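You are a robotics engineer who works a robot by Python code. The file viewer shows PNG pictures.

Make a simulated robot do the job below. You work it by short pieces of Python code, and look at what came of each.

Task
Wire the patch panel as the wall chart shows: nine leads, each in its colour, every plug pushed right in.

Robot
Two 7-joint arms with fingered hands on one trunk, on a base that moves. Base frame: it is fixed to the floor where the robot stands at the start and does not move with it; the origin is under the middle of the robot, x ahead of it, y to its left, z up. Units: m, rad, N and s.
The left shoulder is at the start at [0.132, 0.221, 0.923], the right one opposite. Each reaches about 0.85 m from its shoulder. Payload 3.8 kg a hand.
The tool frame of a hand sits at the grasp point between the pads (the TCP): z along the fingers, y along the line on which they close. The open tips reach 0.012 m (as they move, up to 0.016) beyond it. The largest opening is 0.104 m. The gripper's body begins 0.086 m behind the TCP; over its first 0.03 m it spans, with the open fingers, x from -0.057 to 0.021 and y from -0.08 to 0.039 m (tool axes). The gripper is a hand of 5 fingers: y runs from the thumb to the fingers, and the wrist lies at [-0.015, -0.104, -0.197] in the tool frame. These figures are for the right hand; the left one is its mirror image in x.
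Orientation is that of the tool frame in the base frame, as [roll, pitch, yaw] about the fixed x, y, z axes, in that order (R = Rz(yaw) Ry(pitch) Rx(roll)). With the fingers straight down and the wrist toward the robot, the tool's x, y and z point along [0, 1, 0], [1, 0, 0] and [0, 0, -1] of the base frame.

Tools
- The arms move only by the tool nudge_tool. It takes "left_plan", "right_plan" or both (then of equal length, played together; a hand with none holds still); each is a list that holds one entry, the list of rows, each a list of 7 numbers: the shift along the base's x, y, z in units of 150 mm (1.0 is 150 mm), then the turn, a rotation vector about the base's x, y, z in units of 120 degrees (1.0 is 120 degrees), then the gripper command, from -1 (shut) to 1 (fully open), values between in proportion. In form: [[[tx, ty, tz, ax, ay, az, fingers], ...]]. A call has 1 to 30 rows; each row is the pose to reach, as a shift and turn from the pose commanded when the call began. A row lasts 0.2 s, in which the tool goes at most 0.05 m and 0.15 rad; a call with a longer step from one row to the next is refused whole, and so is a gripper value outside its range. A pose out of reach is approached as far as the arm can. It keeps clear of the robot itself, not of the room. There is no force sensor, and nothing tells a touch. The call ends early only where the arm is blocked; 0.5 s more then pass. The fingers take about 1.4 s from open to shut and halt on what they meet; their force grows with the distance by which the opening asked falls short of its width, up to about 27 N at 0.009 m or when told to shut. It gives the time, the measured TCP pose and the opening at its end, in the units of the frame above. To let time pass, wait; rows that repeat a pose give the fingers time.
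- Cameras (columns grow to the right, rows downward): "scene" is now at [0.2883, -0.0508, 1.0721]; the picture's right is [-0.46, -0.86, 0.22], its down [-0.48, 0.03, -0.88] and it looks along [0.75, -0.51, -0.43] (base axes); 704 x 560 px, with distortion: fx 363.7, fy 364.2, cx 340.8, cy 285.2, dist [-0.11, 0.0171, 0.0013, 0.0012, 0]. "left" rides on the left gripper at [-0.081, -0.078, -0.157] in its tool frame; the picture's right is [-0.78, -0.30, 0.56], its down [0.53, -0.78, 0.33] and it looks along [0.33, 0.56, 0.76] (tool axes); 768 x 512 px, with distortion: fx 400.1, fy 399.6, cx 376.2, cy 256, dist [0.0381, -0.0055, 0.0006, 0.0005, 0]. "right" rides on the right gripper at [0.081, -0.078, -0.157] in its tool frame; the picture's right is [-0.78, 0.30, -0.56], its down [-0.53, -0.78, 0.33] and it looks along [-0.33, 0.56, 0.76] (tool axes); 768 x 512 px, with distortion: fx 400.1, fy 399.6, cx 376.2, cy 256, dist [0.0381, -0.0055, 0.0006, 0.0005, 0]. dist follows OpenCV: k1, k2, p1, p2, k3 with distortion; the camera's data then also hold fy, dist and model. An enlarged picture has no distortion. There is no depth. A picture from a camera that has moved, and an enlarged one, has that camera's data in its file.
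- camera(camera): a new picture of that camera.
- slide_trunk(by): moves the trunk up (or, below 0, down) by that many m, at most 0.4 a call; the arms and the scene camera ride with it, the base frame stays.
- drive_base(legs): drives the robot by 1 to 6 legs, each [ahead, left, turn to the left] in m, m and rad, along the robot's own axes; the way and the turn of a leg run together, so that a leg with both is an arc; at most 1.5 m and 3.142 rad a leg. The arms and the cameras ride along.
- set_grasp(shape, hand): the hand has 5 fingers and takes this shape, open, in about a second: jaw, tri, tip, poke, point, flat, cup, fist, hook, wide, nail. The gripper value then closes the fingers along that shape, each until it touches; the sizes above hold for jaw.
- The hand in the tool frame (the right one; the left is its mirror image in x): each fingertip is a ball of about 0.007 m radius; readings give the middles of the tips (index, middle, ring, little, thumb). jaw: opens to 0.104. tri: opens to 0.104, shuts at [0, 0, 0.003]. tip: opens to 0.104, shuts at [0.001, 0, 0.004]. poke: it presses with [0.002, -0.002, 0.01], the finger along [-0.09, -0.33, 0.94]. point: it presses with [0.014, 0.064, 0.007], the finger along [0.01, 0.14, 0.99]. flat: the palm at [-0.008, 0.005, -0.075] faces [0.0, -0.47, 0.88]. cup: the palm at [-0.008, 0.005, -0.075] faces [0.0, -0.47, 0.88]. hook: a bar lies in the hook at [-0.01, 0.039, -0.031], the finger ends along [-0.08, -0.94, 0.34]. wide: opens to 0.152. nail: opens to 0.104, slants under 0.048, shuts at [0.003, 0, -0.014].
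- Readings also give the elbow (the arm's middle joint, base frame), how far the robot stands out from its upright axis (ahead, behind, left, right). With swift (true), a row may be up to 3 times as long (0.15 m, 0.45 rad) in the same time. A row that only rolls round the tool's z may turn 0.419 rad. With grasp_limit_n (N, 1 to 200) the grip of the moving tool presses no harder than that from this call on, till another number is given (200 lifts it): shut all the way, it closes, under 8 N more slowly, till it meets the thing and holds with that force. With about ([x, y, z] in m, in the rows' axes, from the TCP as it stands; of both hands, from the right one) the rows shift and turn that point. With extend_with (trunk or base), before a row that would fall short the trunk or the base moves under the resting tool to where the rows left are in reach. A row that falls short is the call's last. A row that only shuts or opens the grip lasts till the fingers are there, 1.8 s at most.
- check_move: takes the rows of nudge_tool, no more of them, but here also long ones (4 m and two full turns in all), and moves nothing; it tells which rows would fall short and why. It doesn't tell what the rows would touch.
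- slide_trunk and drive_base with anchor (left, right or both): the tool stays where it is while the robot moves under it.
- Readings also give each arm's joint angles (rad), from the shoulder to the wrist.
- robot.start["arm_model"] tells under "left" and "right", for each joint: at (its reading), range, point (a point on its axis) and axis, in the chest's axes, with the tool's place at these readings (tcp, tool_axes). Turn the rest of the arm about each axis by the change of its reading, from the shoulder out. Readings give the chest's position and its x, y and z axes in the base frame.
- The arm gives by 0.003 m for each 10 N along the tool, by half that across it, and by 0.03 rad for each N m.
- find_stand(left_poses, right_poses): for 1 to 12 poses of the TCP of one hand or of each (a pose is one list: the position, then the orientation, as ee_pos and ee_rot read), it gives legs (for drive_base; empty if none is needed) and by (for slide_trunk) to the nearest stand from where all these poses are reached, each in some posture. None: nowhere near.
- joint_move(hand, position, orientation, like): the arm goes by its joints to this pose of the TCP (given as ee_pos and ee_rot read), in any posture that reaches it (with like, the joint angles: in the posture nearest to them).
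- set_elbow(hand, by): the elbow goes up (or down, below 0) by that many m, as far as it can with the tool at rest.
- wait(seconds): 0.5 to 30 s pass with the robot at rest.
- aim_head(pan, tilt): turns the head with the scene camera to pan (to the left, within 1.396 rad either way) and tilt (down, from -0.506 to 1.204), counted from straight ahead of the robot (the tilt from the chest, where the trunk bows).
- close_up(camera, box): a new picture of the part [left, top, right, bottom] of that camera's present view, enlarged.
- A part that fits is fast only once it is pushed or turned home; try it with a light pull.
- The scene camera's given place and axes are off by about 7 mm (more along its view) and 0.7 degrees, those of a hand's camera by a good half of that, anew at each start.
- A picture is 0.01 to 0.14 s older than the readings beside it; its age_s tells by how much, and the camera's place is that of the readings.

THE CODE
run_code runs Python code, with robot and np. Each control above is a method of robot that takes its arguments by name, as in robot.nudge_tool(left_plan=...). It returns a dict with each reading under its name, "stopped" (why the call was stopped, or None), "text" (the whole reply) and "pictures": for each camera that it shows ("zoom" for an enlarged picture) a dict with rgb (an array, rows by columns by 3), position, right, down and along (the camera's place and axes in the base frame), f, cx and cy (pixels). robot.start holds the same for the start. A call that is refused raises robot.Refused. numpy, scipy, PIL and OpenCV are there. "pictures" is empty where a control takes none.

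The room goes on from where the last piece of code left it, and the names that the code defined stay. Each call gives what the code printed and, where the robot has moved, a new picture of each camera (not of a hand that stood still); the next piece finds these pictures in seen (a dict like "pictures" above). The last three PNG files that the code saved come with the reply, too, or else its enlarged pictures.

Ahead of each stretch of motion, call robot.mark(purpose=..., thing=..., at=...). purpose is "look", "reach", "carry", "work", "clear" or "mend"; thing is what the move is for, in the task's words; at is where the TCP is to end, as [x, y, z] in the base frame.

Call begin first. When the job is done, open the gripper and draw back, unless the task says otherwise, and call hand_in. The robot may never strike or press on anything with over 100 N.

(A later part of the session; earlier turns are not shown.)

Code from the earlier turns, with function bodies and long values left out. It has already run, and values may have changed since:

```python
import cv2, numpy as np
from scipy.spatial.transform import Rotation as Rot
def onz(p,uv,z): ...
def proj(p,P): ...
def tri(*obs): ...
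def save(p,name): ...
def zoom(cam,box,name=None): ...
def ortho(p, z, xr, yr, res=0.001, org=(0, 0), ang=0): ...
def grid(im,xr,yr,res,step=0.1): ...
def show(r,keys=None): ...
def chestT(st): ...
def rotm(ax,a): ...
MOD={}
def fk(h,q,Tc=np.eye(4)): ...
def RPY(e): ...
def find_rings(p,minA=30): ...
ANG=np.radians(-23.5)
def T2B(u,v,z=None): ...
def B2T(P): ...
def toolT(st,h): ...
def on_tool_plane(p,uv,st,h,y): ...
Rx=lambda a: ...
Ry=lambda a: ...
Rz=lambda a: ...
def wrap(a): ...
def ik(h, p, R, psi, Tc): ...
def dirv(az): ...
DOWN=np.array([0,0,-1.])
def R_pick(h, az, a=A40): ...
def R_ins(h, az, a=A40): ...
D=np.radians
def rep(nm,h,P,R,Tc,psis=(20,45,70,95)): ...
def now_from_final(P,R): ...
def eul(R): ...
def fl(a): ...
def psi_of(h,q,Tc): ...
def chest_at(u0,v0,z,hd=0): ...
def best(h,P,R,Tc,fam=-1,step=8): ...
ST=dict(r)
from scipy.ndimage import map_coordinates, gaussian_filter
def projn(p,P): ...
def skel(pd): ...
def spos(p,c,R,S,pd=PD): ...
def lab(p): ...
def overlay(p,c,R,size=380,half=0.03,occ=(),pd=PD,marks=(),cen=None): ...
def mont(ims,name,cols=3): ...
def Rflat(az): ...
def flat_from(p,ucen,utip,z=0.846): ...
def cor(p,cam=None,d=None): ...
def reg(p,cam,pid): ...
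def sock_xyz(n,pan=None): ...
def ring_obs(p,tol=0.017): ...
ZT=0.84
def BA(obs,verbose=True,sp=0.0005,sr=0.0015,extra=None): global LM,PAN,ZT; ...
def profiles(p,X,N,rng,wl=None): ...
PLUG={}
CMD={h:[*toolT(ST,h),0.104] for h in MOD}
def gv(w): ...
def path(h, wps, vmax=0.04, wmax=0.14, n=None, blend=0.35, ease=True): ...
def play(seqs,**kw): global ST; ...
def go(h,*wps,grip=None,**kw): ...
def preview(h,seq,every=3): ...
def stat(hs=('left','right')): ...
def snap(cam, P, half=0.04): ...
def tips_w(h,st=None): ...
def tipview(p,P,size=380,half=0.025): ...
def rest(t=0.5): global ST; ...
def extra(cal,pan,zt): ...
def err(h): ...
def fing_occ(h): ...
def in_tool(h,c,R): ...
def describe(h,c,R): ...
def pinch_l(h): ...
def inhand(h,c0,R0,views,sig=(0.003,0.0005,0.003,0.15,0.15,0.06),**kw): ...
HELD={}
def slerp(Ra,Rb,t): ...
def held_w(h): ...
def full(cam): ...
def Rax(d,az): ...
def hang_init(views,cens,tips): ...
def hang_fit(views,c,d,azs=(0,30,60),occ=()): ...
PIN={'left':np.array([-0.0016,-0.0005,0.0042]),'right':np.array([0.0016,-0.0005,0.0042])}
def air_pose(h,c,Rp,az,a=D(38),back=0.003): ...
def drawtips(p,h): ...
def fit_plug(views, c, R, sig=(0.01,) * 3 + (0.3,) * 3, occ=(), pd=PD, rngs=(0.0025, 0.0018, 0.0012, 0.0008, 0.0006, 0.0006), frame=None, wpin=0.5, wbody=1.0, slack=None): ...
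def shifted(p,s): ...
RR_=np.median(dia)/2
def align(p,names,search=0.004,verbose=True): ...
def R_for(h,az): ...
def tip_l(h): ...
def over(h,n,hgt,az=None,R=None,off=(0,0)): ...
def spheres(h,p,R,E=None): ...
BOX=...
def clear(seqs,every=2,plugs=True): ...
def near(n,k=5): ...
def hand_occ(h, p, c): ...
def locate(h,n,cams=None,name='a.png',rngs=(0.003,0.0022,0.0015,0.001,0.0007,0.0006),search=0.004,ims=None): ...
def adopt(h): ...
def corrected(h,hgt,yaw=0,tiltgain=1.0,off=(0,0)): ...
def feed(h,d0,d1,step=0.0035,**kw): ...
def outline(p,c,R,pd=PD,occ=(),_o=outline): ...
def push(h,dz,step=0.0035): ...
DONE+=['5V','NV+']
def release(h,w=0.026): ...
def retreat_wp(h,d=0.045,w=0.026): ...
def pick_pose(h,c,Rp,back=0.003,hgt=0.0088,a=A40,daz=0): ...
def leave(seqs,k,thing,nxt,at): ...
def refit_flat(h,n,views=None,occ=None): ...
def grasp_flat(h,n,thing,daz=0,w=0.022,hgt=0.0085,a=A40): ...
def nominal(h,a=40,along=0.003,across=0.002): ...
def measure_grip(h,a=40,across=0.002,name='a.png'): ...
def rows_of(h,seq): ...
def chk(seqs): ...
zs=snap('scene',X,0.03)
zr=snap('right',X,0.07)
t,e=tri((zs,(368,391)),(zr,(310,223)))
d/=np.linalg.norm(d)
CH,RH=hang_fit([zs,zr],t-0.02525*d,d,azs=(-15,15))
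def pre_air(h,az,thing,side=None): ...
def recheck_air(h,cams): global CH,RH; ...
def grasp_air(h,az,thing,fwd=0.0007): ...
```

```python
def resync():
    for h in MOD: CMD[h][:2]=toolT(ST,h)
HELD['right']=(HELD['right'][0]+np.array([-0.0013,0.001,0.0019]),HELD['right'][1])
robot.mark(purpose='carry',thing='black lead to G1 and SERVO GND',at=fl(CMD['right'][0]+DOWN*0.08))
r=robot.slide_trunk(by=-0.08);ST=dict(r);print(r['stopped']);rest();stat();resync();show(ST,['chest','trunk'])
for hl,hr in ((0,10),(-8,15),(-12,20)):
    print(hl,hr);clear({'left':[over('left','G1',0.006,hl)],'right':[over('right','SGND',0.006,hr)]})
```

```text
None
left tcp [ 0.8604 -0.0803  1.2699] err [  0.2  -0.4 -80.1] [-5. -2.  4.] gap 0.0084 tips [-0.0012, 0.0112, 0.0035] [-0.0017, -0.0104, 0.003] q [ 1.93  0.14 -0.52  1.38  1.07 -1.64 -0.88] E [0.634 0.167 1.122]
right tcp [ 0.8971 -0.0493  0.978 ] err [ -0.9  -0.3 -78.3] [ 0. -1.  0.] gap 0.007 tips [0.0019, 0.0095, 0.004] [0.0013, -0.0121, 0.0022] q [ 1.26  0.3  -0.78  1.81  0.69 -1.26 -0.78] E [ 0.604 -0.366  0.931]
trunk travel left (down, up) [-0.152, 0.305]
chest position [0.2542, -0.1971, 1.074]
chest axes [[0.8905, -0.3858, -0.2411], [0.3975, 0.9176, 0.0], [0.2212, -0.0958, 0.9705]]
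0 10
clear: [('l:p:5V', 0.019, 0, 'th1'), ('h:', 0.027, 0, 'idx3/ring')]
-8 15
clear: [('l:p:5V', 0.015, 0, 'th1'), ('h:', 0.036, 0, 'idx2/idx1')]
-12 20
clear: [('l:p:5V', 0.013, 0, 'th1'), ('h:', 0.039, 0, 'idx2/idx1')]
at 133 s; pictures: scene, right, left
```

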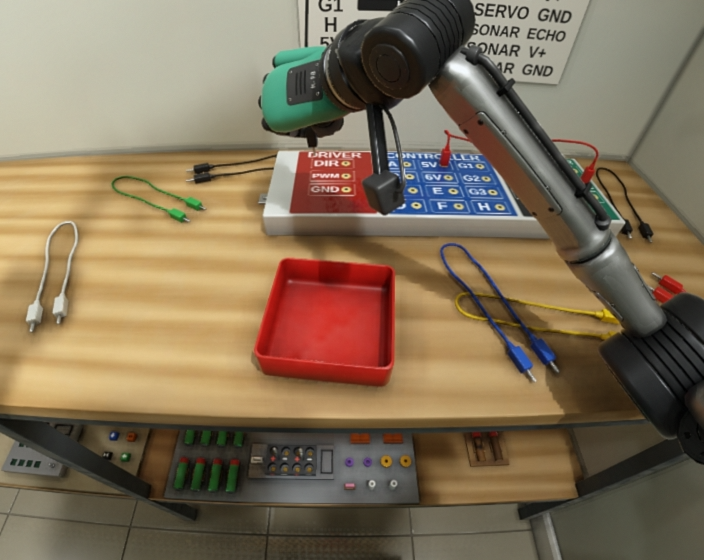

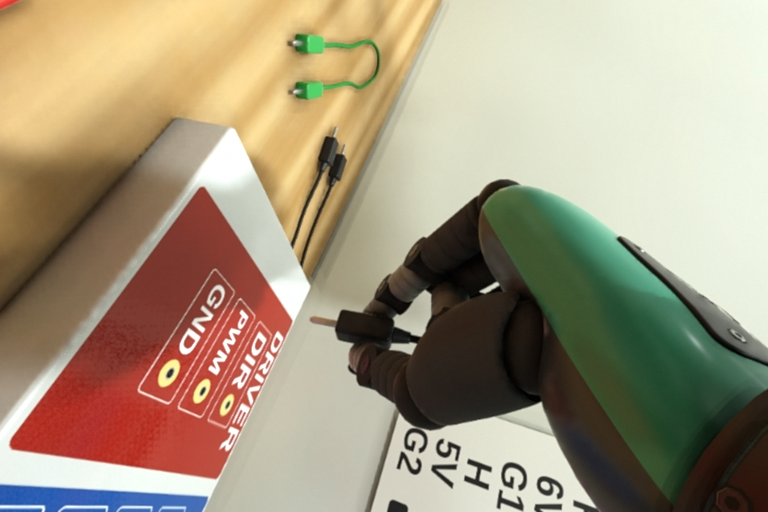

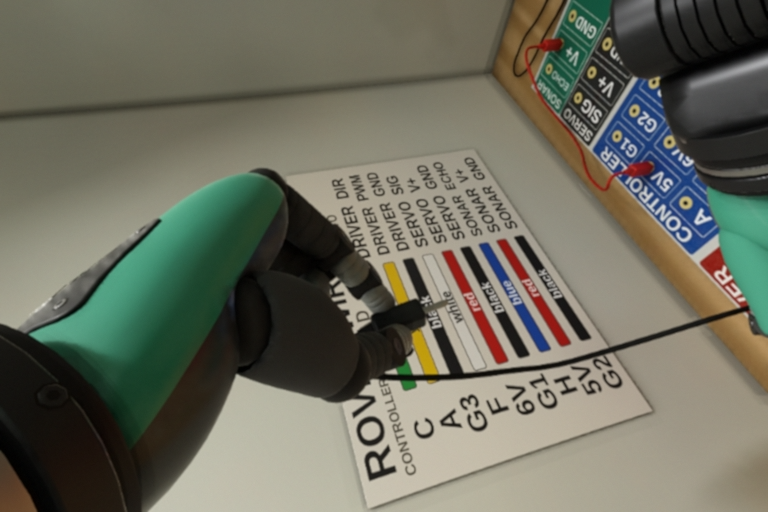

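```python
def elbow_now(h,seq):
    Tc=chestT(ST);psi=psi_of(h,np.array(ST[h+'_joint angles']),Tc);w=[9,0];s=[9,0]
    for i,(p,R,g) in enumerate(seq):
        o=[x for x in ik(h,p,R,psi,Tc)]
        if not o: continue
        C,r=spheres(h,p,R,B2T(o[0][2]));lo,hi=BOX['table'];d=(np.linalg.norm(np.maximum(np.maximum(np.array(lo)-C,C-np.array(hi)),0),axis=1)-r)[15:].min()
        if d<w[0]:w=[d,i]
        d=(C[:,1]-r)[15:].min()+0.628
        if d<s[0]:s=[d,i]
    print(h,'psi now %.0f: arm-table %.3f @%d, arm-wall %.3f @%d'%(np.degrees(psi),*w,*s))
def plan2(wl,wr,n=None,**kw):
    a=path('left',wl,**kw);b=path('right',wr,**kw);n=n or max(len(a),len(b));S={'left':path('left',wl,n=n,**kw),'right':path('right',wr,n=n,**kw)}
    clear(S,1)
    for h in S: elbow_now(h,S[h])
    print('rows',n,'span',[round(float(np.linalg.norm(a[0]-b[0])),2) for a,b in zip(S['left'],S['right'])][::2],'ok',chk(S));return S
wl=[over('left','G1',0.17,-3,off=(-0.01,0.09)),over('left','G1',0.07,-5,off=(0.01,0.03)),over('left','G1',0.007,-5)+(0.02,)]
wr=[over('right','SGND',0.11,8,off=(0.06,0.10)),over('right','SGND',0.06,12,off=(0.06,0.0)),over('right','SGND',0.007,12)+(0.02,)]
S=plan2(wl,wr,n=18)
for a,b in list(zip(S['left'],S['right']))[::2]: print(np.round(B2T(a[0]),3),np.round(B2T(b[0]),3))
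```

```text
clear: [('l:p:5V', 0.017, 17, 'th1'), ('h:', 0.019, 7, 'idx2/palm2')]
left psi now 40: arm-table 0.059 @17, arm-wall 0.471 @17
right psi now 45: arm-table 0.013 @0, arm-wall 0.037 @17
left left hand would fall short: row 13, 14, 15, 16, 17, 18 (row 13: the arm would meet the other arm; short by 0.011 m and 0.0 rad; another posture of the arm reaches the last pose; with extend_with the robot looks for a place from which the rows are in reach)
rows 18 span [0.28, 0.22, 0.17, 0.13, 0.1, 0.11, 0.12, 0.11, 0.11] ok False
[ 0.866 -0.088  1.259] [ 0.901 -0.064  0.981]
[ 0.891 -0.12   1.215] [ 0.918 -0.122  0.993]
[ 0.915 -0.152  1.172] [ 0.936 -0.18   1.005]
[ 0.939 -0.183  1.128] [ 0.952 -0.238  1.016]
[ 0.959 -0.215  1.082] [ 0.964 -0.295  1.016]
[ 0.972 -0.244  1.034] [ 0.966 -0.349  0.995]
[ 0.977 -0.269  0.991] [ 0.957 -0.381  0.971]
[ 0.976 -0.285  0.96 ] [ 0.936 -0.387  0.95 ]
[ 0.972 -0.298  0.933] [ 0.913 -0.388  0.929]
at 133 s; pictures: scene
```

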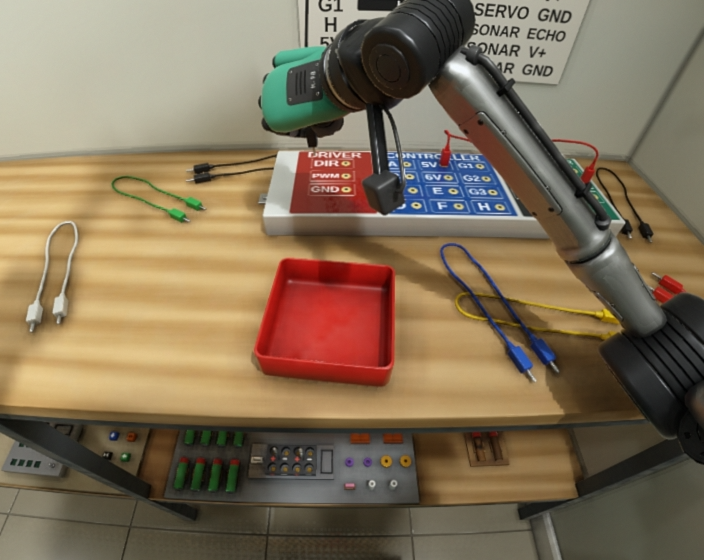

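```python
def chk(seqs):
    n=max(len(s) for s in seqs.values());k=max(1,int(np.ceil(n/30)))
    t=robot.check_move(**{h+'_plan':[rows_of(h,(list(s)+[s[-1]]*(n-len(s)))[::-1][::k][::-1])] for h,s in seqs.items()})['text']
    if not t.startswith('every'): print(t[:500]);return False
    return True
def plan2(wl,wr,n=None,**kw):
    a=path('left',wl,**kw);b=path('right',wr,**kw);n=n or max(len(a),len(b));S={'left':path('left',wl,n=n,**kw),'right':path('right',wr,n=n,**kw)}
    clear(S,1)
    for h in S: elbow_now(h,S[h])
    plan2.ok=chk(S)
    print('rows',n,'span',[round(float(np.linalg.norm(a[0]-b[0])),2) for a,b in zip(S['left'],S['right'])][::2],'ok',plan2.ok);return S
wl=[over('left','G1',0.19,-3,off=(-0.01,0.11))+(0.03,),over('left','G1',0.07,-6,off=(0.01,0.035)),over('left','G1',0.007,-6)+(0.02,)]
wr=[over('right','SGND',0.11,10,off=(0.06,0.06)),over('right','SGND',0.06,13,off=(0.06,-0.01))+(0.03,),over('right','SGND',0.007,13)+(0.02,)]
S=plan2(wl,wr,n=19)
if plan2.ok:
    robot.mark(purpose='carry',thing='black lead to G1 and SERVO GND',at=fl(S['left'][-1][0]))
    play(S);rest();stat()
    locate('left','G1',name='a.png');locate('right','SGND',name='b.png')
```

```text
clear: [('l:p:5V', 0.016, 18, 'th1'), ('h:', 0.035, 17, 'idx2/ring')]
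left psi now 40: arm-table 0.060 @18, arm-wall 0.473 @18
right psi now 45: arm-table 0.012 @0, arm-wall 0.037 @18
rows 19 span [0.28, 0.24, 0.2, 0.17, 0.15, 0.15, 0.14, 0.13, 0.11, 0.11] ok True
left tcp [ 0.9702 -0.3006  0.926 ] err [-0.6  0.8 -0.6] [6. 3. 0.] gap 0.0082 tips [-0.0011, 0.0105, 0.0036] [-0.0006, -0.0112, 0.0026] q [ 1.76 -0.1  -1.49  0.91  1.29 -0.55 -0.87] E [0.635 0.08  1.049]
right tcp [ 0.9075 -0.3861  0.9226] err [ 0.7  1.4 -1.4] [1. 1. 2.] gap 0.0071 tips [0.0019, 0.0095, 0.004] [0.0013, -0.0121, 0.0022] q [ 0.87  0.82 -0.1   1.47  1.73 -1.36 -1.94] E [ 0.492 -0.512  0.917]
  left [('G1', [-2.2, -0.4], 0.25)]
  right [('G1', [0.9, 0.6], 0.16)]
  scene [('G1', [0.4, -0.1], 0.3), ('G2', [0.4, -0.1], 0.31), ('6V', [-2.8, -3.9], 0.0), ('G3', [0.4, -0.1], 0.32), ('SIG', [0.9, -0.6], 0.14), ('SV+', [0.1, -0.3], 0.14)]
left G1 tip-socket mm [-3.88  0.96  5.62] tilt deg [-6.4 -2.5] inl [0.92, 0.78, 0.84] moved [ 0.   1.6 -0.9] slack [[0.4, -0.2], [0.7, 0.2], [0.0, 0.1]]
in tool c [-3.2 -0.7  9.8] a 33.2 side 0.9 roll -1.4 tip [-25.7  -0.2  24.6]
  right [('SGND', [0.8, 0.2], 0.08), ('SV+', [0.7, 0.9], 0.11)]
  left [('SGND', [-2.1, -0.7], 0.12)]
  scene [('SGND', [0.3, -0.0], 0.14), ('SV+', [0.7, -0.4], 0.14), ('SIG', [0.7, -0.7], 0.14), ('NGND', [0.6, -0.1], 0.28)]
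right SGND tip-socket mm [-2.74  0.34  4.62] tilt deg [-2.7  1.3] inl [0.95, 0.88, 0.82] moved [-1.6 -1.9 -1. ] slack [[-0.3, -0.8], [0.2, 1.0], [0.4, -0.0]]
in tool c [ 6.2 -1.   1.9] a 36.4 side -3.5 roll -0.1 tip [27.9 -2.7 17.9]
at 138 s; pictures: scene, right, left, a.png, b.png
```

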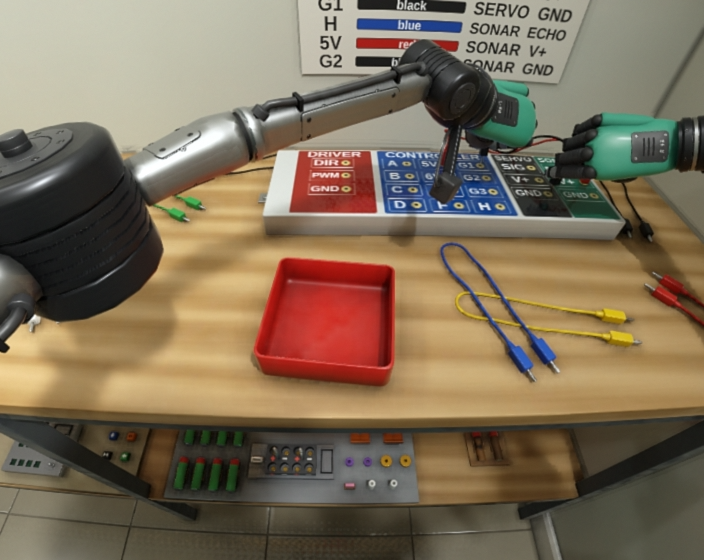

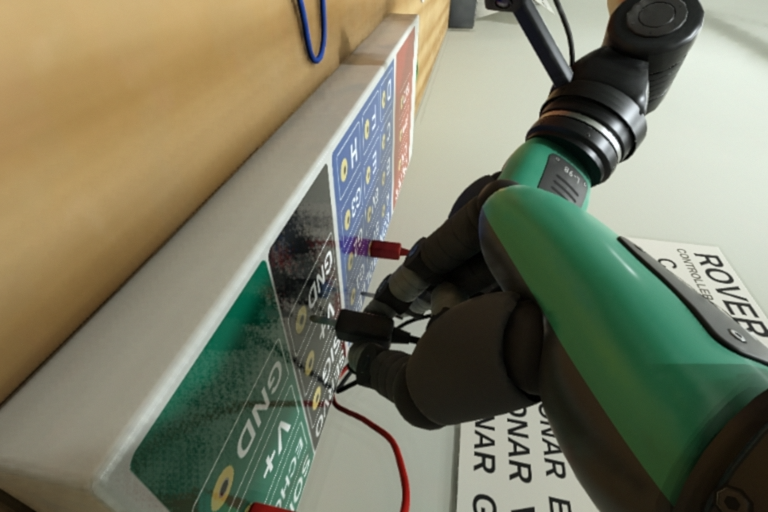

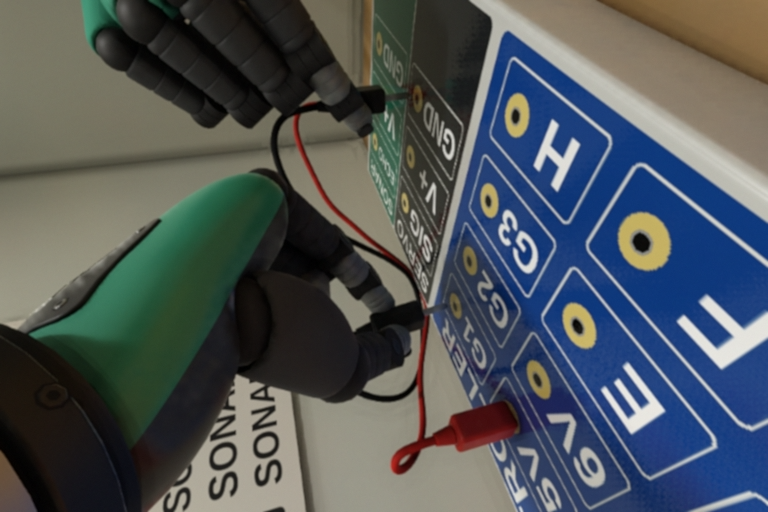

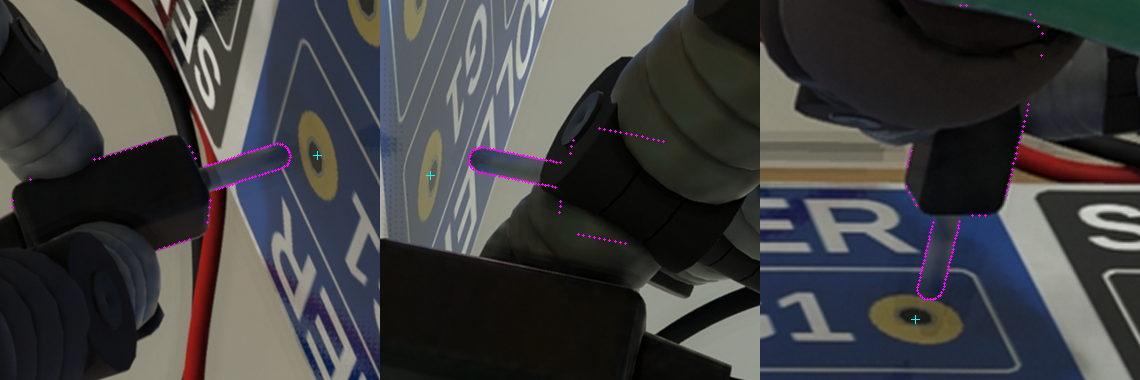

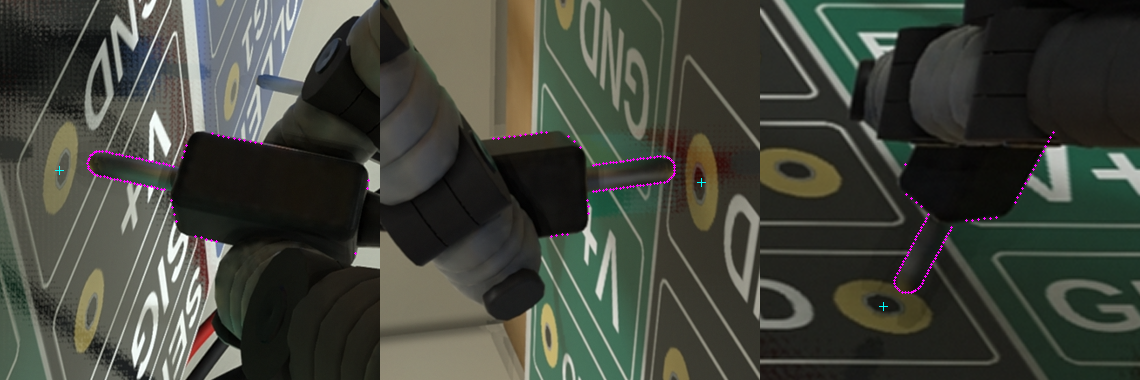

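```python
def align(p,names,search=0.004,verbose=True):
    g=p['rgb'].astype('f4');gold0=cv2.GaussianBlur(np.clip(np.minimum(g[...,0],g[...,1])-g[...,2],0,None),(0,0),1.0);H,W=gold0.shape;out=[]
    an=np.linspace(0,2*np.pi,72,endpoint=False);C=np.array([dirv(a) for a in an])
    for n in names:
        X=sock_xyz(n);dep=(X-p['position'])@p['along']
        if dep<0.05: continue
        sc=p['f']/dep;U=projn(p,X+RR_*C);u=projn(p,X)[0]
        if U.min()<4 or U[:,0].max()>W-5 or U[:,1].max()>H-5: continue
        m=int(0.5*search*sc);x0,y0=np.maximum(U.min(0).astype(int)-m,0);x1,y1=U.max(0).astype(int)+m;top=max(np.percentile(gold0[y0:y1,x0:x1],97),14);gold=np.clip(gold0/top,0,1)
        T=np.roll(U,-1,0)-np.roll(U,1,0);N=np.c_[T[:,1],-T[:,0]];N/=np.linalg.norm(N,axis=1)[:,None];N*=np.sign(((U-u)*N).sum(1))[:,None]
        def score(sx,dl):
            A=U[None]-dl*N[None]+sx[:,None];B=U[None]+dl*N[None]+sx[:,None]
            return (map_coordinates(gold,[A[...,1],A[...,0]],order=1,mode='nearest')-map_coordinates(gold,[B[...,1],B[...,0]],order=1,mode='nearest')).clip(-0.2,1).mean(1)
        s=np.zeros(2)
        for rg,dl in ((search*sc,max(2,0.0005*sc)),(search*sc/8,2.2),(0.8,2.0)):
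            gx=np.linspace(-rg,rg,25);G=np.stack(np.meshgrid(gx,gx),-1).reshape(-1,2)+s;v=score(G,dl);s=G[v.argmax()]
        out.append((n,s,float(v.max()),sc,np.linalg.norm(X-sock_xyz(names[0]))))
    good=[o for o in out if o[2]>0.2 and o[2]>0.55*max(x[2] for x in out)]
    if verbose: print(' ',p['cam'],[(o[0],np.round(o[1]/o[3]*1000,1).tolist(),round(o[2],2)) for o in out if o[2]>0.1])
    if not good: return None
    w=np.array([o[2]**2/(0.02+o[4])**2 for o in good]);s=(np.array([o[1] for o in good])*w[:,None]).sum(0)/w.sum()
    return shifted(p,s)
locate('left','G1',ims=[]);locate('right','SGND',ims=[])
adopt('left');adopt('right')
S={'left':path('left',[corrected('left',0.0025,tiltgain=0.8)],n=3),'right':path('right',[corrected('right',0.0025,tiltgain=0.8)],n=3)};clear(S)
play(S);rest();stat()
locate('left','G1',name='a.png');locate('right','SGND',name='b.png');
```

```text
left [('G1', [-2.2, -0.4], 0.78)]
  right [('G1', [0.9, 0.6], 0.78)]
  scene [('G1', [0.4, -0.0], 0.83), ('G2', [0.4, -0.1], 0.86), ('G3', [0.4, -0.0], 0.86), ('SIG', [0.5, -0.0], 0.67), ('SV+', [0.5, -0.1], 0.65)]
left G1 tip-socket mm [-3.89  0.97  5.63] tilt deg [-6.5 -2.5] inl [0.94, 0.76, 0.86] moved [ 0.   1.6 -0.9] slack [[0.4, -0.3], [0.8, 0.3], [-0.1, 0.1]]
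in tool c [-3.2 -0.7  9.8] a 33.2 side 1.0 roll -1.4 tip [-25.7  -0.2  24.6]
  right [('SGND', [0.8, 0.3], 0.46), ('SV+', [0.8, 0.6], 0.53)]
  left [('SGND', [-2.1, -0.5], 0.49)]
  scene [('SGND', [0.5, -0.1], 0.55), ('SV+', [0.6, -0.2], 0.65), ('SIG', [0.5, -0.1], 0.68), ('NGND', [0.6, -0.1], 0.82)]
right SGND tip-socket mm [-2.56 -0.01  4.51] tilt deg [-2.7  1.3] inl [0.94, 0.94, 0.81] moved [-1.4 -2.2 -1.1] slack [[0.1, 0.2], [0.0, -0.4], [-0.2, -0.1]]
in tool c [ 6.3 -1.4  2. ] a 36.5 side -3.5 roll -0.2 tip [27.9 -3.1 18. ]
clear: [('l:p:5V', 0.016, 0, 'th1'), ('h:', 0.029, 2, 'idx3/ring')]
left tcp [ 0.9713 -0.3037  0.9223] err [-0.5 -0.1 -0.9] [ 1.  6. -3.] gap 0.0082 tips [-0.0011, 0.0105, 0.0036] [-0.0006, -0.0112, 0.0026] q [ 1.76 -0.09 -1.54  0.95  1.15 -0.5  -0.78] E [0.639 0.086 1.05 ]
right tcp [ 0.9084 -0.3866  0.9198] err [-0.1  0.5 -2.3] [ 3. -1. -0.] gap 0.0071 tips [0.0019, 0.0095, 0.004] [0.0013, -0.0121, 0.0022] q [ 0.84  0.82 -0.09  1.49  1.72 -1.34 -1.97] E [ 0.488 -0.51   0.912]
  left [('G1', [-2.6, -0.2], 0.73)]
  right [('G1', [-1.0, -0.9], 0.75)]
  scene [('G1', [0.5, -0.1], 0.8), ('G2', [0.6, -0.0], 0.84), ('6V', [0.0, -0.2], 0.26), ('G3', [0.6, -0.1], 0.85), ('SIG', [0.6, -0.0], 0.67), ('SV+', [0.6, -0.1], 0.65)]
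left G1 tip-socket mm [-0.37 -0.58  2.04] tilt deg [-2.6 -0.3] inl [0.81, 0.78, 0.78] moved [-0.2  0.3 -0.3] slack [[0.3, -0.2], [0.5, 0.1], [-0.0, 0.1]]
in tool c [-3.5 -0.9  9.8] a 31.9 side 0.6 roll -1.9 tip [-26.4  -0.7  24. ]
  right [('SGND', [-0.9, -1.2], 0.4), ('SV+', [-0.9, -0.8], 0.51)]
  left [('SGND', [-2.7, -0.3], 0.48)]
  scene [('SGND', [0.5, -0.0], 0.56), ('SV+', [0.6, -0.1], 0.65), ('SIG', [0.6, -0.1], 0.67), ('NGND', [0.6, -0.1], 0.81)]
right SGND tip-socket mm [-0.3  -0.06  1.8 ] tilt deg [-0.3  0.3] inl [0.93, 0.92, 0.75] moved [0.  1.1 0.2] slack [[-0.3, -0.2], [-0.5, -0.3], [-0.1, -0.1]]
in tool c [ 6.  -0.4  2.1] a 36.6 side -3.5 roll -0.3 tip [27.6 -2.  18.2]
at 140 s; pictures: scene, left, a.png, b.png
```

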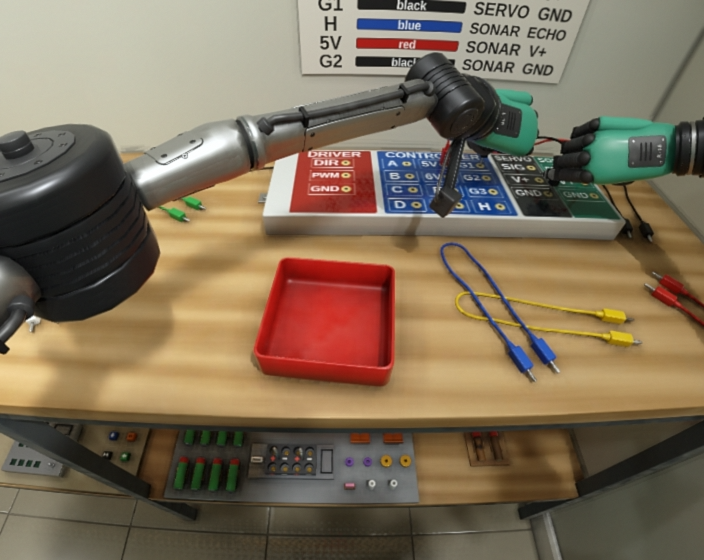

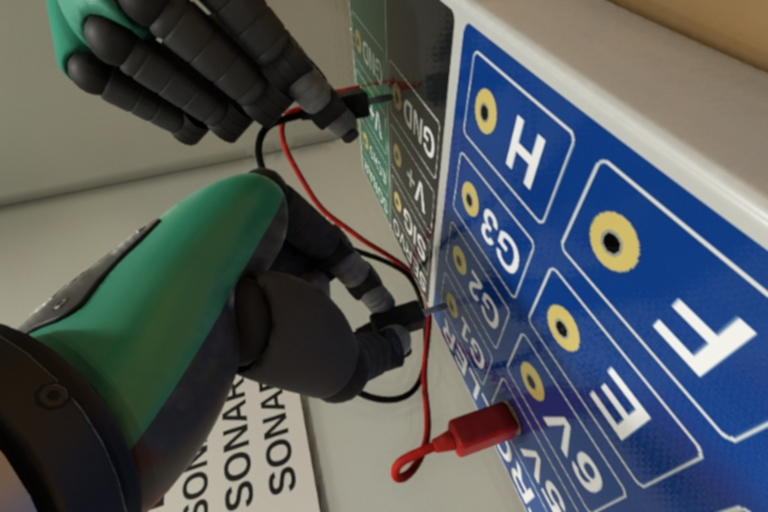

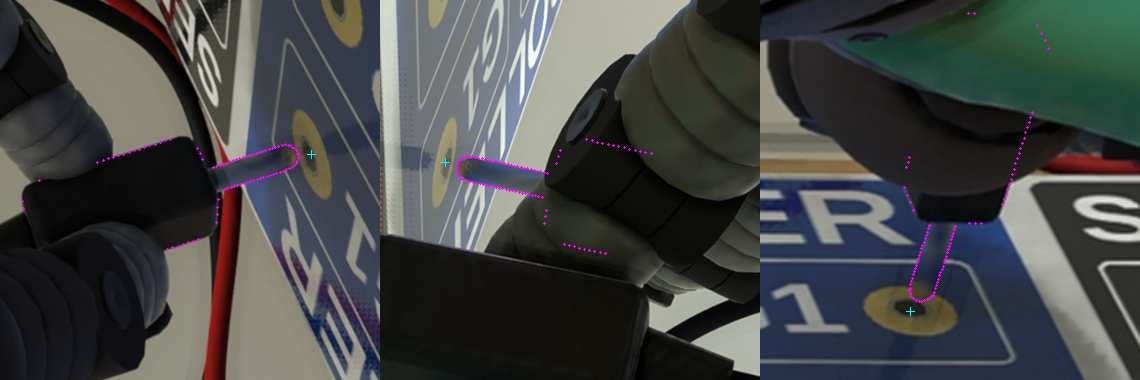

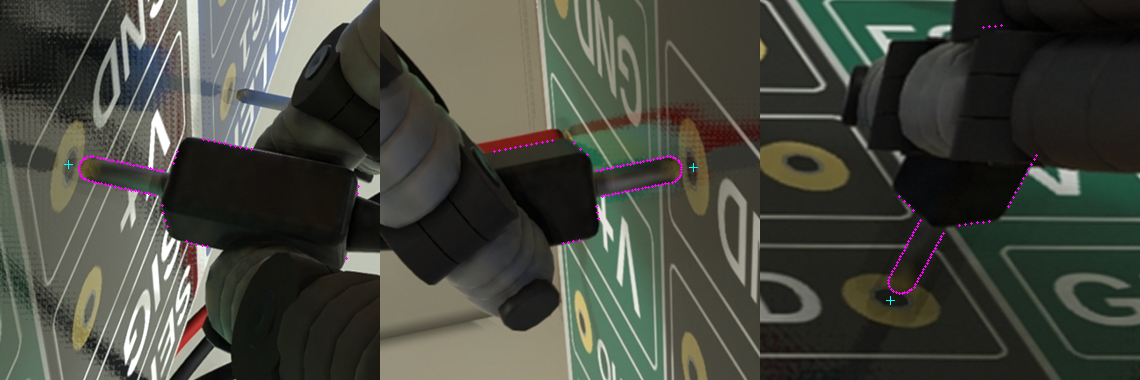

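```python
def insert(tg,thing,cams=None,tiltgain=0.5):
    cams=cams or {}
    for h in tg: adopt(h)
    robot.mark(purpose='work',thing=thing,at=fl(corrected(next(iter(tg)),-0.014)[0]))
    play({h:feed(h,0.0015,-0.0055,tiltgain=tiltgain) for h in tg});ims=[];ok=True
    for h,n in tg.items():
        off,t=locate(h,n,cams=cams.get(h),ims=ims);ok&=off[2]<-0.0022 and np.linalg.norm(off[:2])<0.0015
    if not ok: mont(ims,'a.png');stat(list(tg));print('NOT ENTERED');return False
    for h in tg: adopt(h)
    play({h:push(h,0.0215,0.0036) for h in tg});rest();stat(list(tg));ims=[]
    for h,n in tg.items():
        off,t=locate(h,n,cams=cams.get(h),ims=ims,search=0.005,rngs=(0.004,0.003,0.002,0.0012,0.0008,0.0006));ok&=off[2]<-0.013
    mont(ims,'a.png');print('HOME' if ok else 'NOT HOME');return ok
insert({'left':'G1','right':'SGND'},'black lead: push plugs into G1 and SERVO GND')
```

```text
left [('G1', [-1.8, -1.6], 0.74)]
  right [('G1', [-0.3, 1.4], 0.73)]
  scene [('G1', [0.5, 0.1], 0.81), ('G2', [0.5, 0.1], 0.82), ('6V', [0.1, -0.0], 0.27), ('G3', [0.5, 0.1], 0.85), ('SIG', [0.5, 0.1], 0.66)]
left G1 tip-socket mm [-0.05  0.19 -4.17] tilt deg [-1.5 -0.2] inl [0.82, 0.67, 0.61] moved [-0.2  0.7 -0.5] slack [[-0.8, 0.1], [-0.1, 0.3], [-0.2, 0.3]]
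in tool c [-4.  -1.6  9.7] a 31.5 side 1.0 roll -2.0 tip [-27.1  -1.2  23.9]
  right [('SGND', [-0.3, 1.1], 0.34), ('SV+', [-0.3, 1.7], 0.52)]
  left [('SGND', [-1.8, -1.6], 0.38)]
  scene [('SGND', [0.4, 0.1], 0.57), ('SV+', [0.4, 0.0], 0.59), ('SIG', [0.5, 0.0], 0.67), ('NGND', [0.6, 0.1], 0.81)]
right SGND tip-socket mm [ 0.07  0.03 -3.45] tilt deg [1.2 0.2] inl [0.96, 1.0, 0.85] moved [-0.4  0.2 -0.3] slack [[-0.1, -0.2], [0.2, -0.2], [-0.1, -0.2]]
in tool c [ 6.5 -0.1  2. ] a 38.2 side -3.4 roll -0.5 tip [27.6 -1.7 18.7]
left tcp [ 0.9687 -0.3037  0.9035] err [-2.6  0.2  9.5] [-7. -6. -6.] gap 0.0067 tips [-0.0011, 0.0105, 0.0036] [0.001, -0.0098, 0.003] q [ 1.72 -0.09 -1.56  0.97  1.04 -0.46 -0.71] E [0.637 0.087 1.037]
right tcp [ 0.9078 -0.3857  0.9021] err [-0.5  1.5  8.8] [ -6. -13.   1.] gap 0.0066 tips [0.001, 0.0093, 0.0039] [-0.0024, -0.0119, 0.0021] q [ 0.79  0.8  -0.08  1.49  1.71 -1.31 -2.03] E [ 0.481 -0.507  0.904]
  left [('G1', [-2.7, 0.6], 0.34), ('G2', [-2.7, 0.3], 0.66)]
  right []
  scene [('G2', [0.6, 0.0], 0.76), ('6V', [0.6, 0.2], 0.2), ('G3', [0.5, 0.0], 0.74), ('SIG', [1.2, 0.1], 0.62)]
left G1 tip-socket mm [  1.45  -0.28 -14.16] tilt deg [2.7 0.3] inl [0.91, 0.53] moved [ 1.8 -0.7  2.8] slack [[-0.0, -0.8], [-0.3, -0.2]]
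in tool c [-0.6 -1.2  9.8] a 35.0 side -0.4 roll -1.9 tip [-22.7  -1.4  25.3]
  right [('SGND', [-0.2, 1.2], 0.28), ('SV+', [-0.1, 1.5], 0.53)]
  left [('SGND', [-2.5, 0.4], 0.26)]
  scene [('SGND', [0.3, 0.4], 0.24), ('SV+', [0.2, -0.3], 0.44), ('SIG', [1.1, 0.1], 0.62), ('NGND', [-4.9, 1.5], 0.15)]
right SGND tip-socket mm [ -0.22   0.55 -15.12] tilt deg [ 0.4 -0.3] inl [0.78, 0.87, 0.72] moved [ 0.7 -0.2  1.1] slack [[0.1, -0.4], [0.0, 0.6], [0.3, 0.1]]
in tool c [ 5.2 -0.4  1.8] a 36.3 side -3.7 roll 1.3 tip [26.9 -2.1 17.8]
HOME
at 143 s; pictures: scene, right, left, a.png
```

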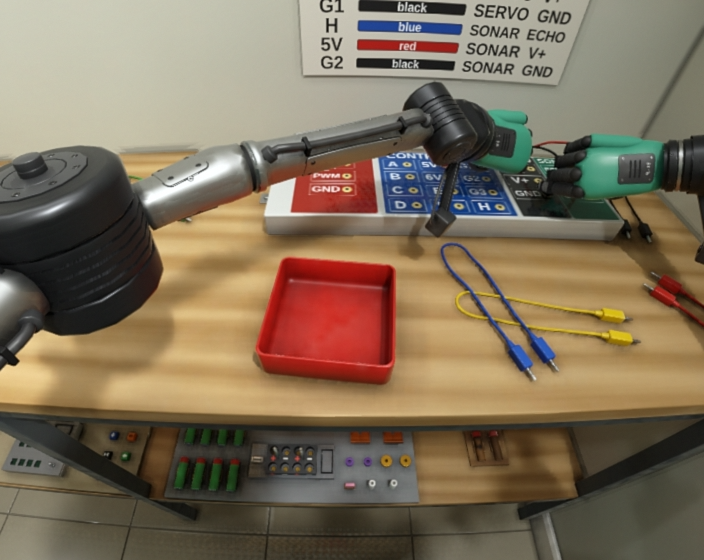

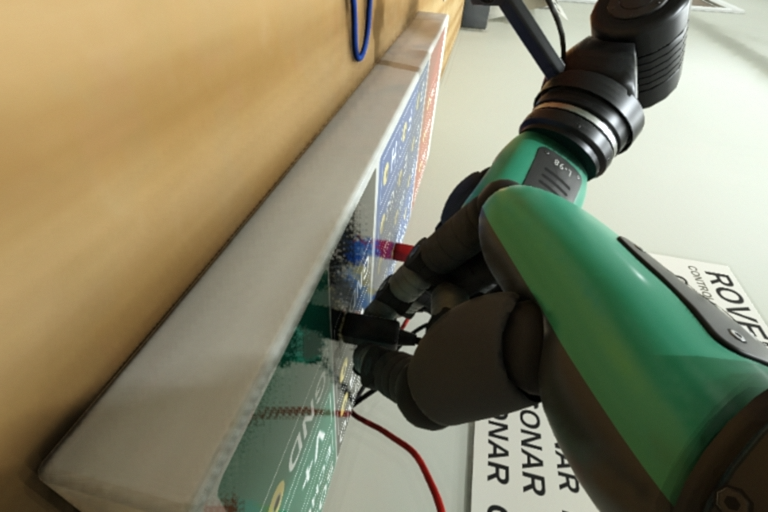

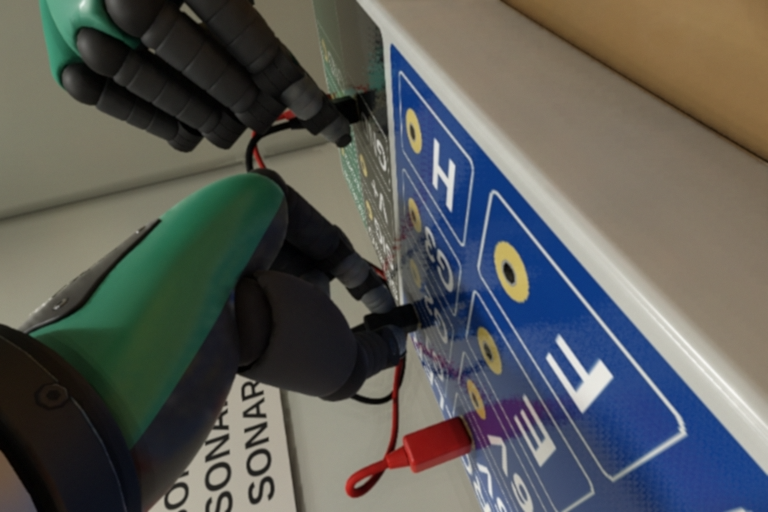

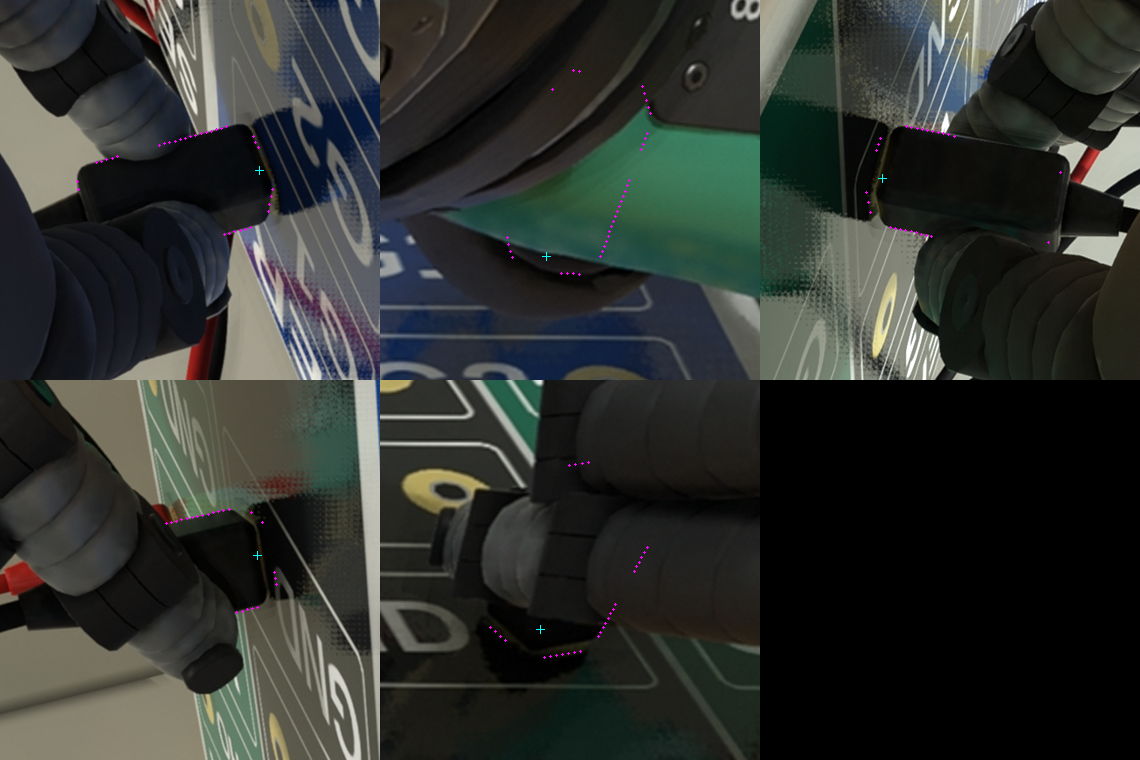

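```python
def pull(tg,thing,cams=None):
    cams=cams or {}
    robot.mark(purpose='work',thing=thing,at=fl(toolT(ST,next(iter(tg)))[0]))
    for h in tg: adopt(h)
    play({h:push(h,-0.0145,0.005) for h in tg});rest();stat(list(tg));ims=[]
    for h,n in tg.items():
        z=snap(h,sock_xyz(n)+[0,0,0.008],0.02);ims.append(overlay(z,None,None,420,0.02,cen=sock_xyz(n)+[0,0,0.008]));DONE.append(n)
    mont(ims,'a.png')
pull({'left':'G1','right':'SGND'},'black lead: light pull on both plugs')
def R_top(azy):
    y=dirv(azy);return np.c_[np.cross(y,DOWN),y,DOWN]
c,Rp=PLUG['k3b'];azp=np.arctan2(Rp[1,2],Rp[0,2]);Rg=R_top(azp+np.pi/2);print(np.degrees(wrap(azp+np.pi/2-ANG)),Rg[:,0]@Rp[:,2])
Pg=np.r_[c[:2],ZT+0.008]-Rg@PIN['right']
Ra=CMD['right'][1];Rm=R_top(ANG+D(-10))
wr=[retreat_wp('right',0.03),(T2B(0.92,-0.36,1.02),slerp(Ra,Rm,0.5),0.024),(T2B(0.92,-0.42,1.03),Rm,0.022),(T2B(0.875,-0.535,0.96),slerp(Rm,Rg,0.9),0.022),(Pg+[0,0,0.04],Rg,0.022,0.02)]
LPARK=(T2B(0.86,-0.06,1.02),R_ins('left',ANG+D(-15)),0.034)
wl=[retreat_wp('left'),(T2B(0.89,-0.2,1.01),slerp(CMD['left'][1],LPARK[1],0.6),0.03),LPARK]
S={'left':path('left',wl,vmax=0.03),'right':path('right',wr,wmax=0.145)};clear(S,1);elbow_now('right',S['right']);preview('right',S['right']);print(chk(S))
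```

```text
left tcp [ 0.9721 -0.303   0.9076] err [ 0.8 -0.5 -0.9] [ 8.  1. -4.] gap 0.0065 tips [-0.0011, 0.0105, 0.0036] [-0.0029, -0.0113, 0.003] q [ 1.74 -0.09 -1.55  0.97  1.07 -0.48 -0.73] E [0.638 0.088 1.044]
right tcp [ 0.9094 -0.3874  0.9052] err [ 0.3 -0.7 -2.6] [-3.  4.  2.] gap 0.0066 tips [0.001, 0.0093, 0.0039] [0.0033, -0.0123, 0.0027] q [ 0.81  0.81 -0.09  1.5   1.7  -1.33 -2.  ] E [ 0.483 -0.511  0.904]
-103.96850650442879 -1.0
clear: [('l:panel', 0.029, 0, 'idx1'), ('l:p:5V', 0.017, 0, 'th1'), ('l:p:G1', 0.02, 0, 'th1'), ('r:margin', 0.062, 27, 6), ('r:table', 0.015, 30, 'elbow'), ('r:panel', 0.029, 0, 'th1'), ('r:side', -0.005, 6, 'elbow'), ('r:p:SGND', 0.014, 0, 'idx1'), ('h:', 0.024, 2, 'idx2/idx1')]
right psi now 41: arm-table 0.041 @8, arm-wall 0.036 @3
0 [ 0.903 -0.389  0.915] ('psi48 d0.49 m0.75', array([ 0.8,  0.9, -0.2,  1.5,  1.8, -1.3, -2. ]), array([ 0.48, -0.53,  0.92]))
3 [ 0.893 -0.386  0.955] ('psi48 d0.46 m0.82', array([ 0.8,  1. , -0.1,  1.7,  1.7, -1.2, -1.6]), array([ 0.47, -0.54,  0.93]))
6 [ 0.907 -0.373  0.989] ('psi64 d0.44 m0.74', array([ 1.1,  1.2, -0.5,  1.8,  1.6, -0.9, -0.9]), array([ 0.47, -0.56,  0.99]))
9 [ 0.919 -0.364  1.019] ('psi64 d0.44 m0.75', array([ 1.4,  1.1, -0.7,  1.8,  1.3, -1.1, -0.3]), array([ 0.5 , -0.55,  1.02]))
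12 [ 0.92  -0.387  1.024] ('psi72 d0.46 m0.81', array([ 1.7,  1.1, -1. ,  1.7,  1.2, -1.2,  0.2]), array([ 0.51, -0.55,  1.06]))
15 [ 0.92  -0.411  1.028] ('psi72 d0.49 m0.59', array([ 1.8,  1. , -1.1,  1.5,  1.2, -1.4,  0.5]), array([ 0.53, -0.53,  1.08]))
18 [ 0.912 -0.442  1.017] ('psi72 d0.50 m0.41', array([ 1.8,  1. , -1.1,  1.5,  1. , -1.6,  0.8]), array([ 0.54, -0.53,  1.08]))
21 [ 0.898 -0.475  0.996] ('psi80 d0.50 m0.29', array([ 1.9,  1. , -1.4,  1.5,  1. , -1.7,  1.2]), array([ 0.53, -0.53,  1.09]))
24 [ 0.885 -0.508  0.976] ('psi80 d0.52 m0.11', array([ 1.9,  0.9, -1.4,  1.4,  0.9, -1.9,  1.5]), array([ 0.55, -0.52,  1.08]))
27 [ 0.874 -0.537  0.947] ('psi-16 d0.54 m0.06', array([ 1.3,  0. ,  0.3,  1.2, -1. , -1.9,  0.9]), array([ 0.62, -0.33,  0.95]))
30 [ 0.868 -0.546  0.9  ] ('psi-16 d0.55 m0.07', array([ 1.3,  0.1,  0.4,  1.2, -1. , -1.9,  1. ]), array([ 0.61, -0.33,  0.93]))
True
at 145 s; pictures: scene, right, left, a.png
```

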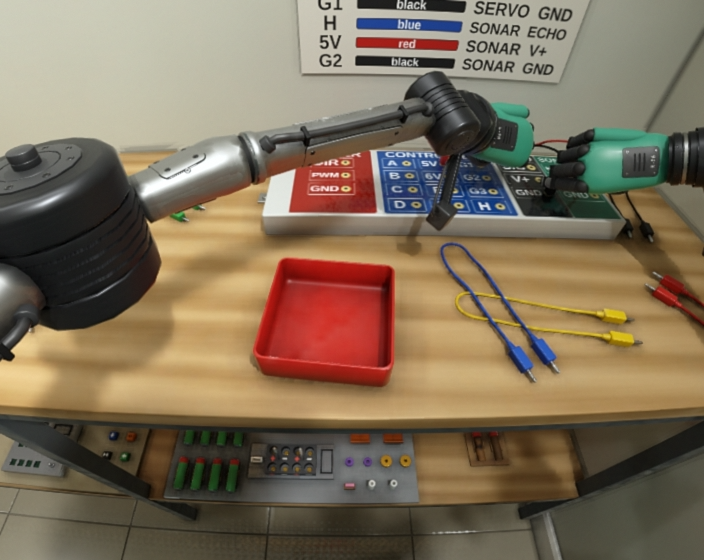

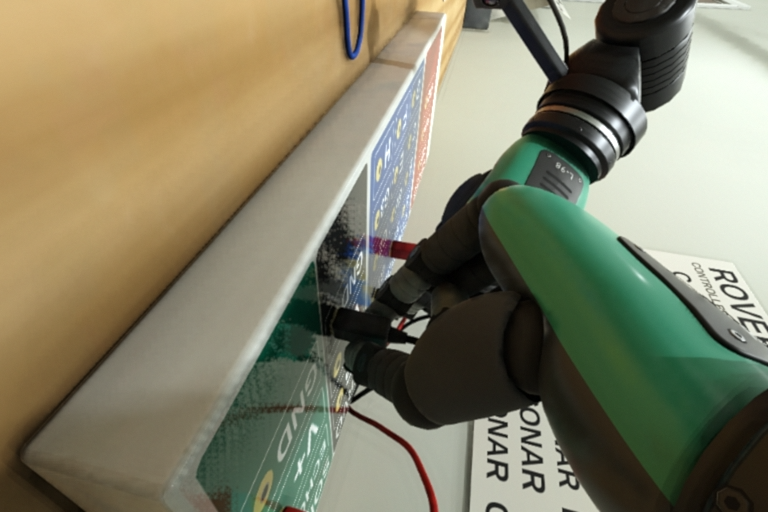

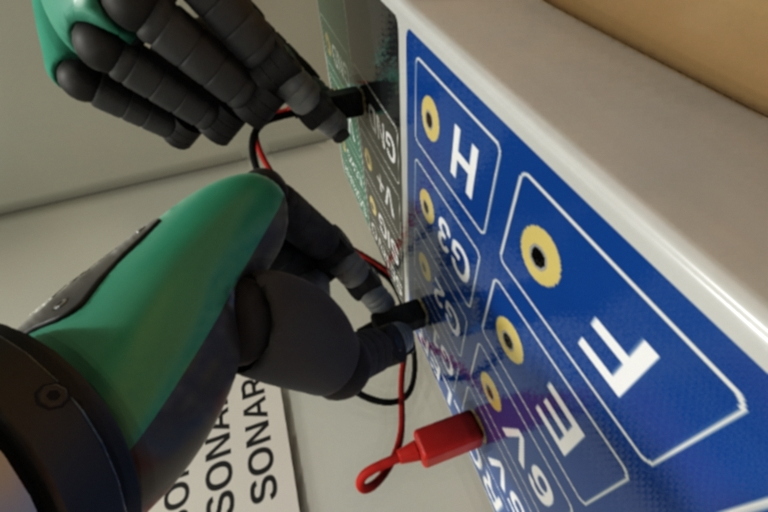

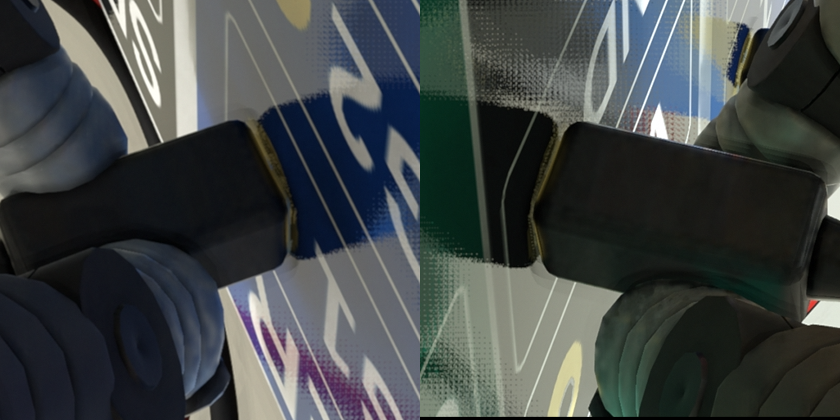

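```python
robot.mark(purpose='clear',thing='black lead',at=fl(retreat_wp('right',0.03)[0]))
play({'left':release('left')+path('left',[retreat_wp('left')],n=4),'right':release('right',0.024)+path('right',[retreat_wp('right',0.025,0.024)],n=4)})
r=robot.slide_trunk(by=0.06);ST=dict(r);print(r['stopped']);rest();resync();stat();show(ST,['chest'])
Rg=Rot.from_rotvec(R_top(azp+np.pi/2)[:,1]*D(10)).as_matrix()@R_top(azp+np.pi/2);print(B2T(Rg[:,2]))
Pg=np.r_[c[:2],ZT+0.008]-Rg@PIN['right']
Ra=CMD['right'][1]
wr=[(T2B(0.92,-0.36,1.03),slerp(Ra,Rm,0.5),0.024),(T2B(0.92,-0.42,1.03),Rm,0.022),(T2B(0.87,-0.535,0.96),slerp(Rm,Rg,0.9),0.022),(Pg-0.04*Rg[:,2],Rg,0.022,0.02)]
wl=[(T2B(0.89,-0.2,1.02),slerp(CMD['left'][1],LPARK[1],0.6),0.03),LPARK]
S={'left':path('left',wl,vmax=0.03),'right':path('right',wr,wmax=0.145)};clear(S,1);elbow_now('right',S['right']);preview('right',S['right']);print(chk(S))
save(zoom('scene',[400,110,690,300]),'a.png')
```

```text
None
left tcp [ 0.9336 -0.2991  1.0045] err [0. 0. 0.] [0. 0. 0.] gap 0.0255 tips [-0.0004, 0.0198, 0.0043] [-0.0004, -0.02, 0.0023] q [ 1.45 -0.09 -1.17  1.09  0.81 -0.72 -0.88] E [0.607 0.09  1.063]
right tcp [ 0.8914 -0.3923  0.9938] err [0. 0. 0.] [0. 0. 0.] gap 0.0269 tips [0.0006, 0.019, 0.0032] [-0.0007, -0.0191, 0.0032] q [ 0.78  0.72  0.    1.46  1.6  -1.44 -1.98] E [ 0.48  -0.494  0.966]
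chest position [0.2317, -0.188, 1.139]
chest axes [[0.9061, -0.3925, -0.158], [0.3976, 0.9176, 0.0002], [0.1449, -0.063, 0.9874]]
[ 0.1685 -0.0419 -0.9848]
clear: [('r:margin', 0.235, 23, 6), ('r:side', 0.009, 5, 'elbow'), ('h:', 0.029, 0, 'idx2/mid')]
right psi now 32: arm-table 0.067 @28, arm-wall 0.067 @0
0 [ 0.893 -0.39   0.996] ('psi48 d0.50 m0.78', array([ 0.8,  0.9, -0.2,  1.5,  1.8, -1.2, -1.9]), array([ 0.46, -0.53,  1.  ]))
3 [ 0.905 -0.377  1.011] ('psi56 d0.47 m0.88', array([ 0.9,  1. , -0.4,  1.6,  1.6, -1. , -1.3]), array([ 0.46, -0.54,  1.02]))
6 [ 0.916 -0.365  1.025] ('psi64 d0.45 m0.81', array([ 1.1,  1.1, -0.6,  1.7,  1.3, -0.9, -0.6]), array([ 0.47, -0.55,  1.06]))
9 [ 0.92  -0.378  1.03 ] ('psi72 d0.46 m0.84', array([ 1.4,  1.1, -1. ,  1.7,  1.1, -1. ,  0. ]), array([ 0.48, -0.55,  1.1 ]))
12 [ 0.92  -0.403  1.03 ] ('psi72 d0.48 m0.78', array([ 1.5,  1. , -1.1,  1.5,  1.1, -1.2,  0.4]), array([ 0.5 , -0.53,  1.11]))
15 [ 0.915 -0.431  1.023] ('psi72 d0.50 m0.60', array([ 1.6,  1. , -1.1,  1.5,  1. , -1.4,  0.7]), array([ 0.51, -0.53,  1.12]))
18 [ 0.901 -0.464  1.003] ('psi80 d0.49 m0.52', array([ 1.7,  1. , -1.3,  1.5,  0.9, -1.5,  1.2]), array([ 0.5 , -0.53,  1.13]))
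21 [ 0.886 -0.497  0.983] ('psi80 d0.50 m0.34', array([ 1.6,  1. , -1.3,  1.5,  0.8, -1.7,  1.6]), array([ 0.51, -0.53,  1.12]))
24 [ 0.872 -0.529  0.959] ('psi-16 d0.52 m0.26', array([ 1.1, -0. ,  0.4,  1.4, -0.9, -1.7,  1. ]), array([ 0.57, -0.31,  0.97]))
27 [ 0.862 -0.543  0.909] ('psi-16 d0.53 m0.27', array([ 1. ,  0. ,  0.4,  1.3, -0.9, -1.7,  1.2]), array([ 0.56, -0.31,  0.96]))
28 [ 0.861 -0.545  0.899] ('psi-16 d0.53 m0.27', array([ 1. ,  0. ,  0.4,  1.3, -0.9, -1.7,  1.2]), array([ 0.56, -0.31,  0.96]))
True
at 150 s; pictures: scene, right, left, a.png
```

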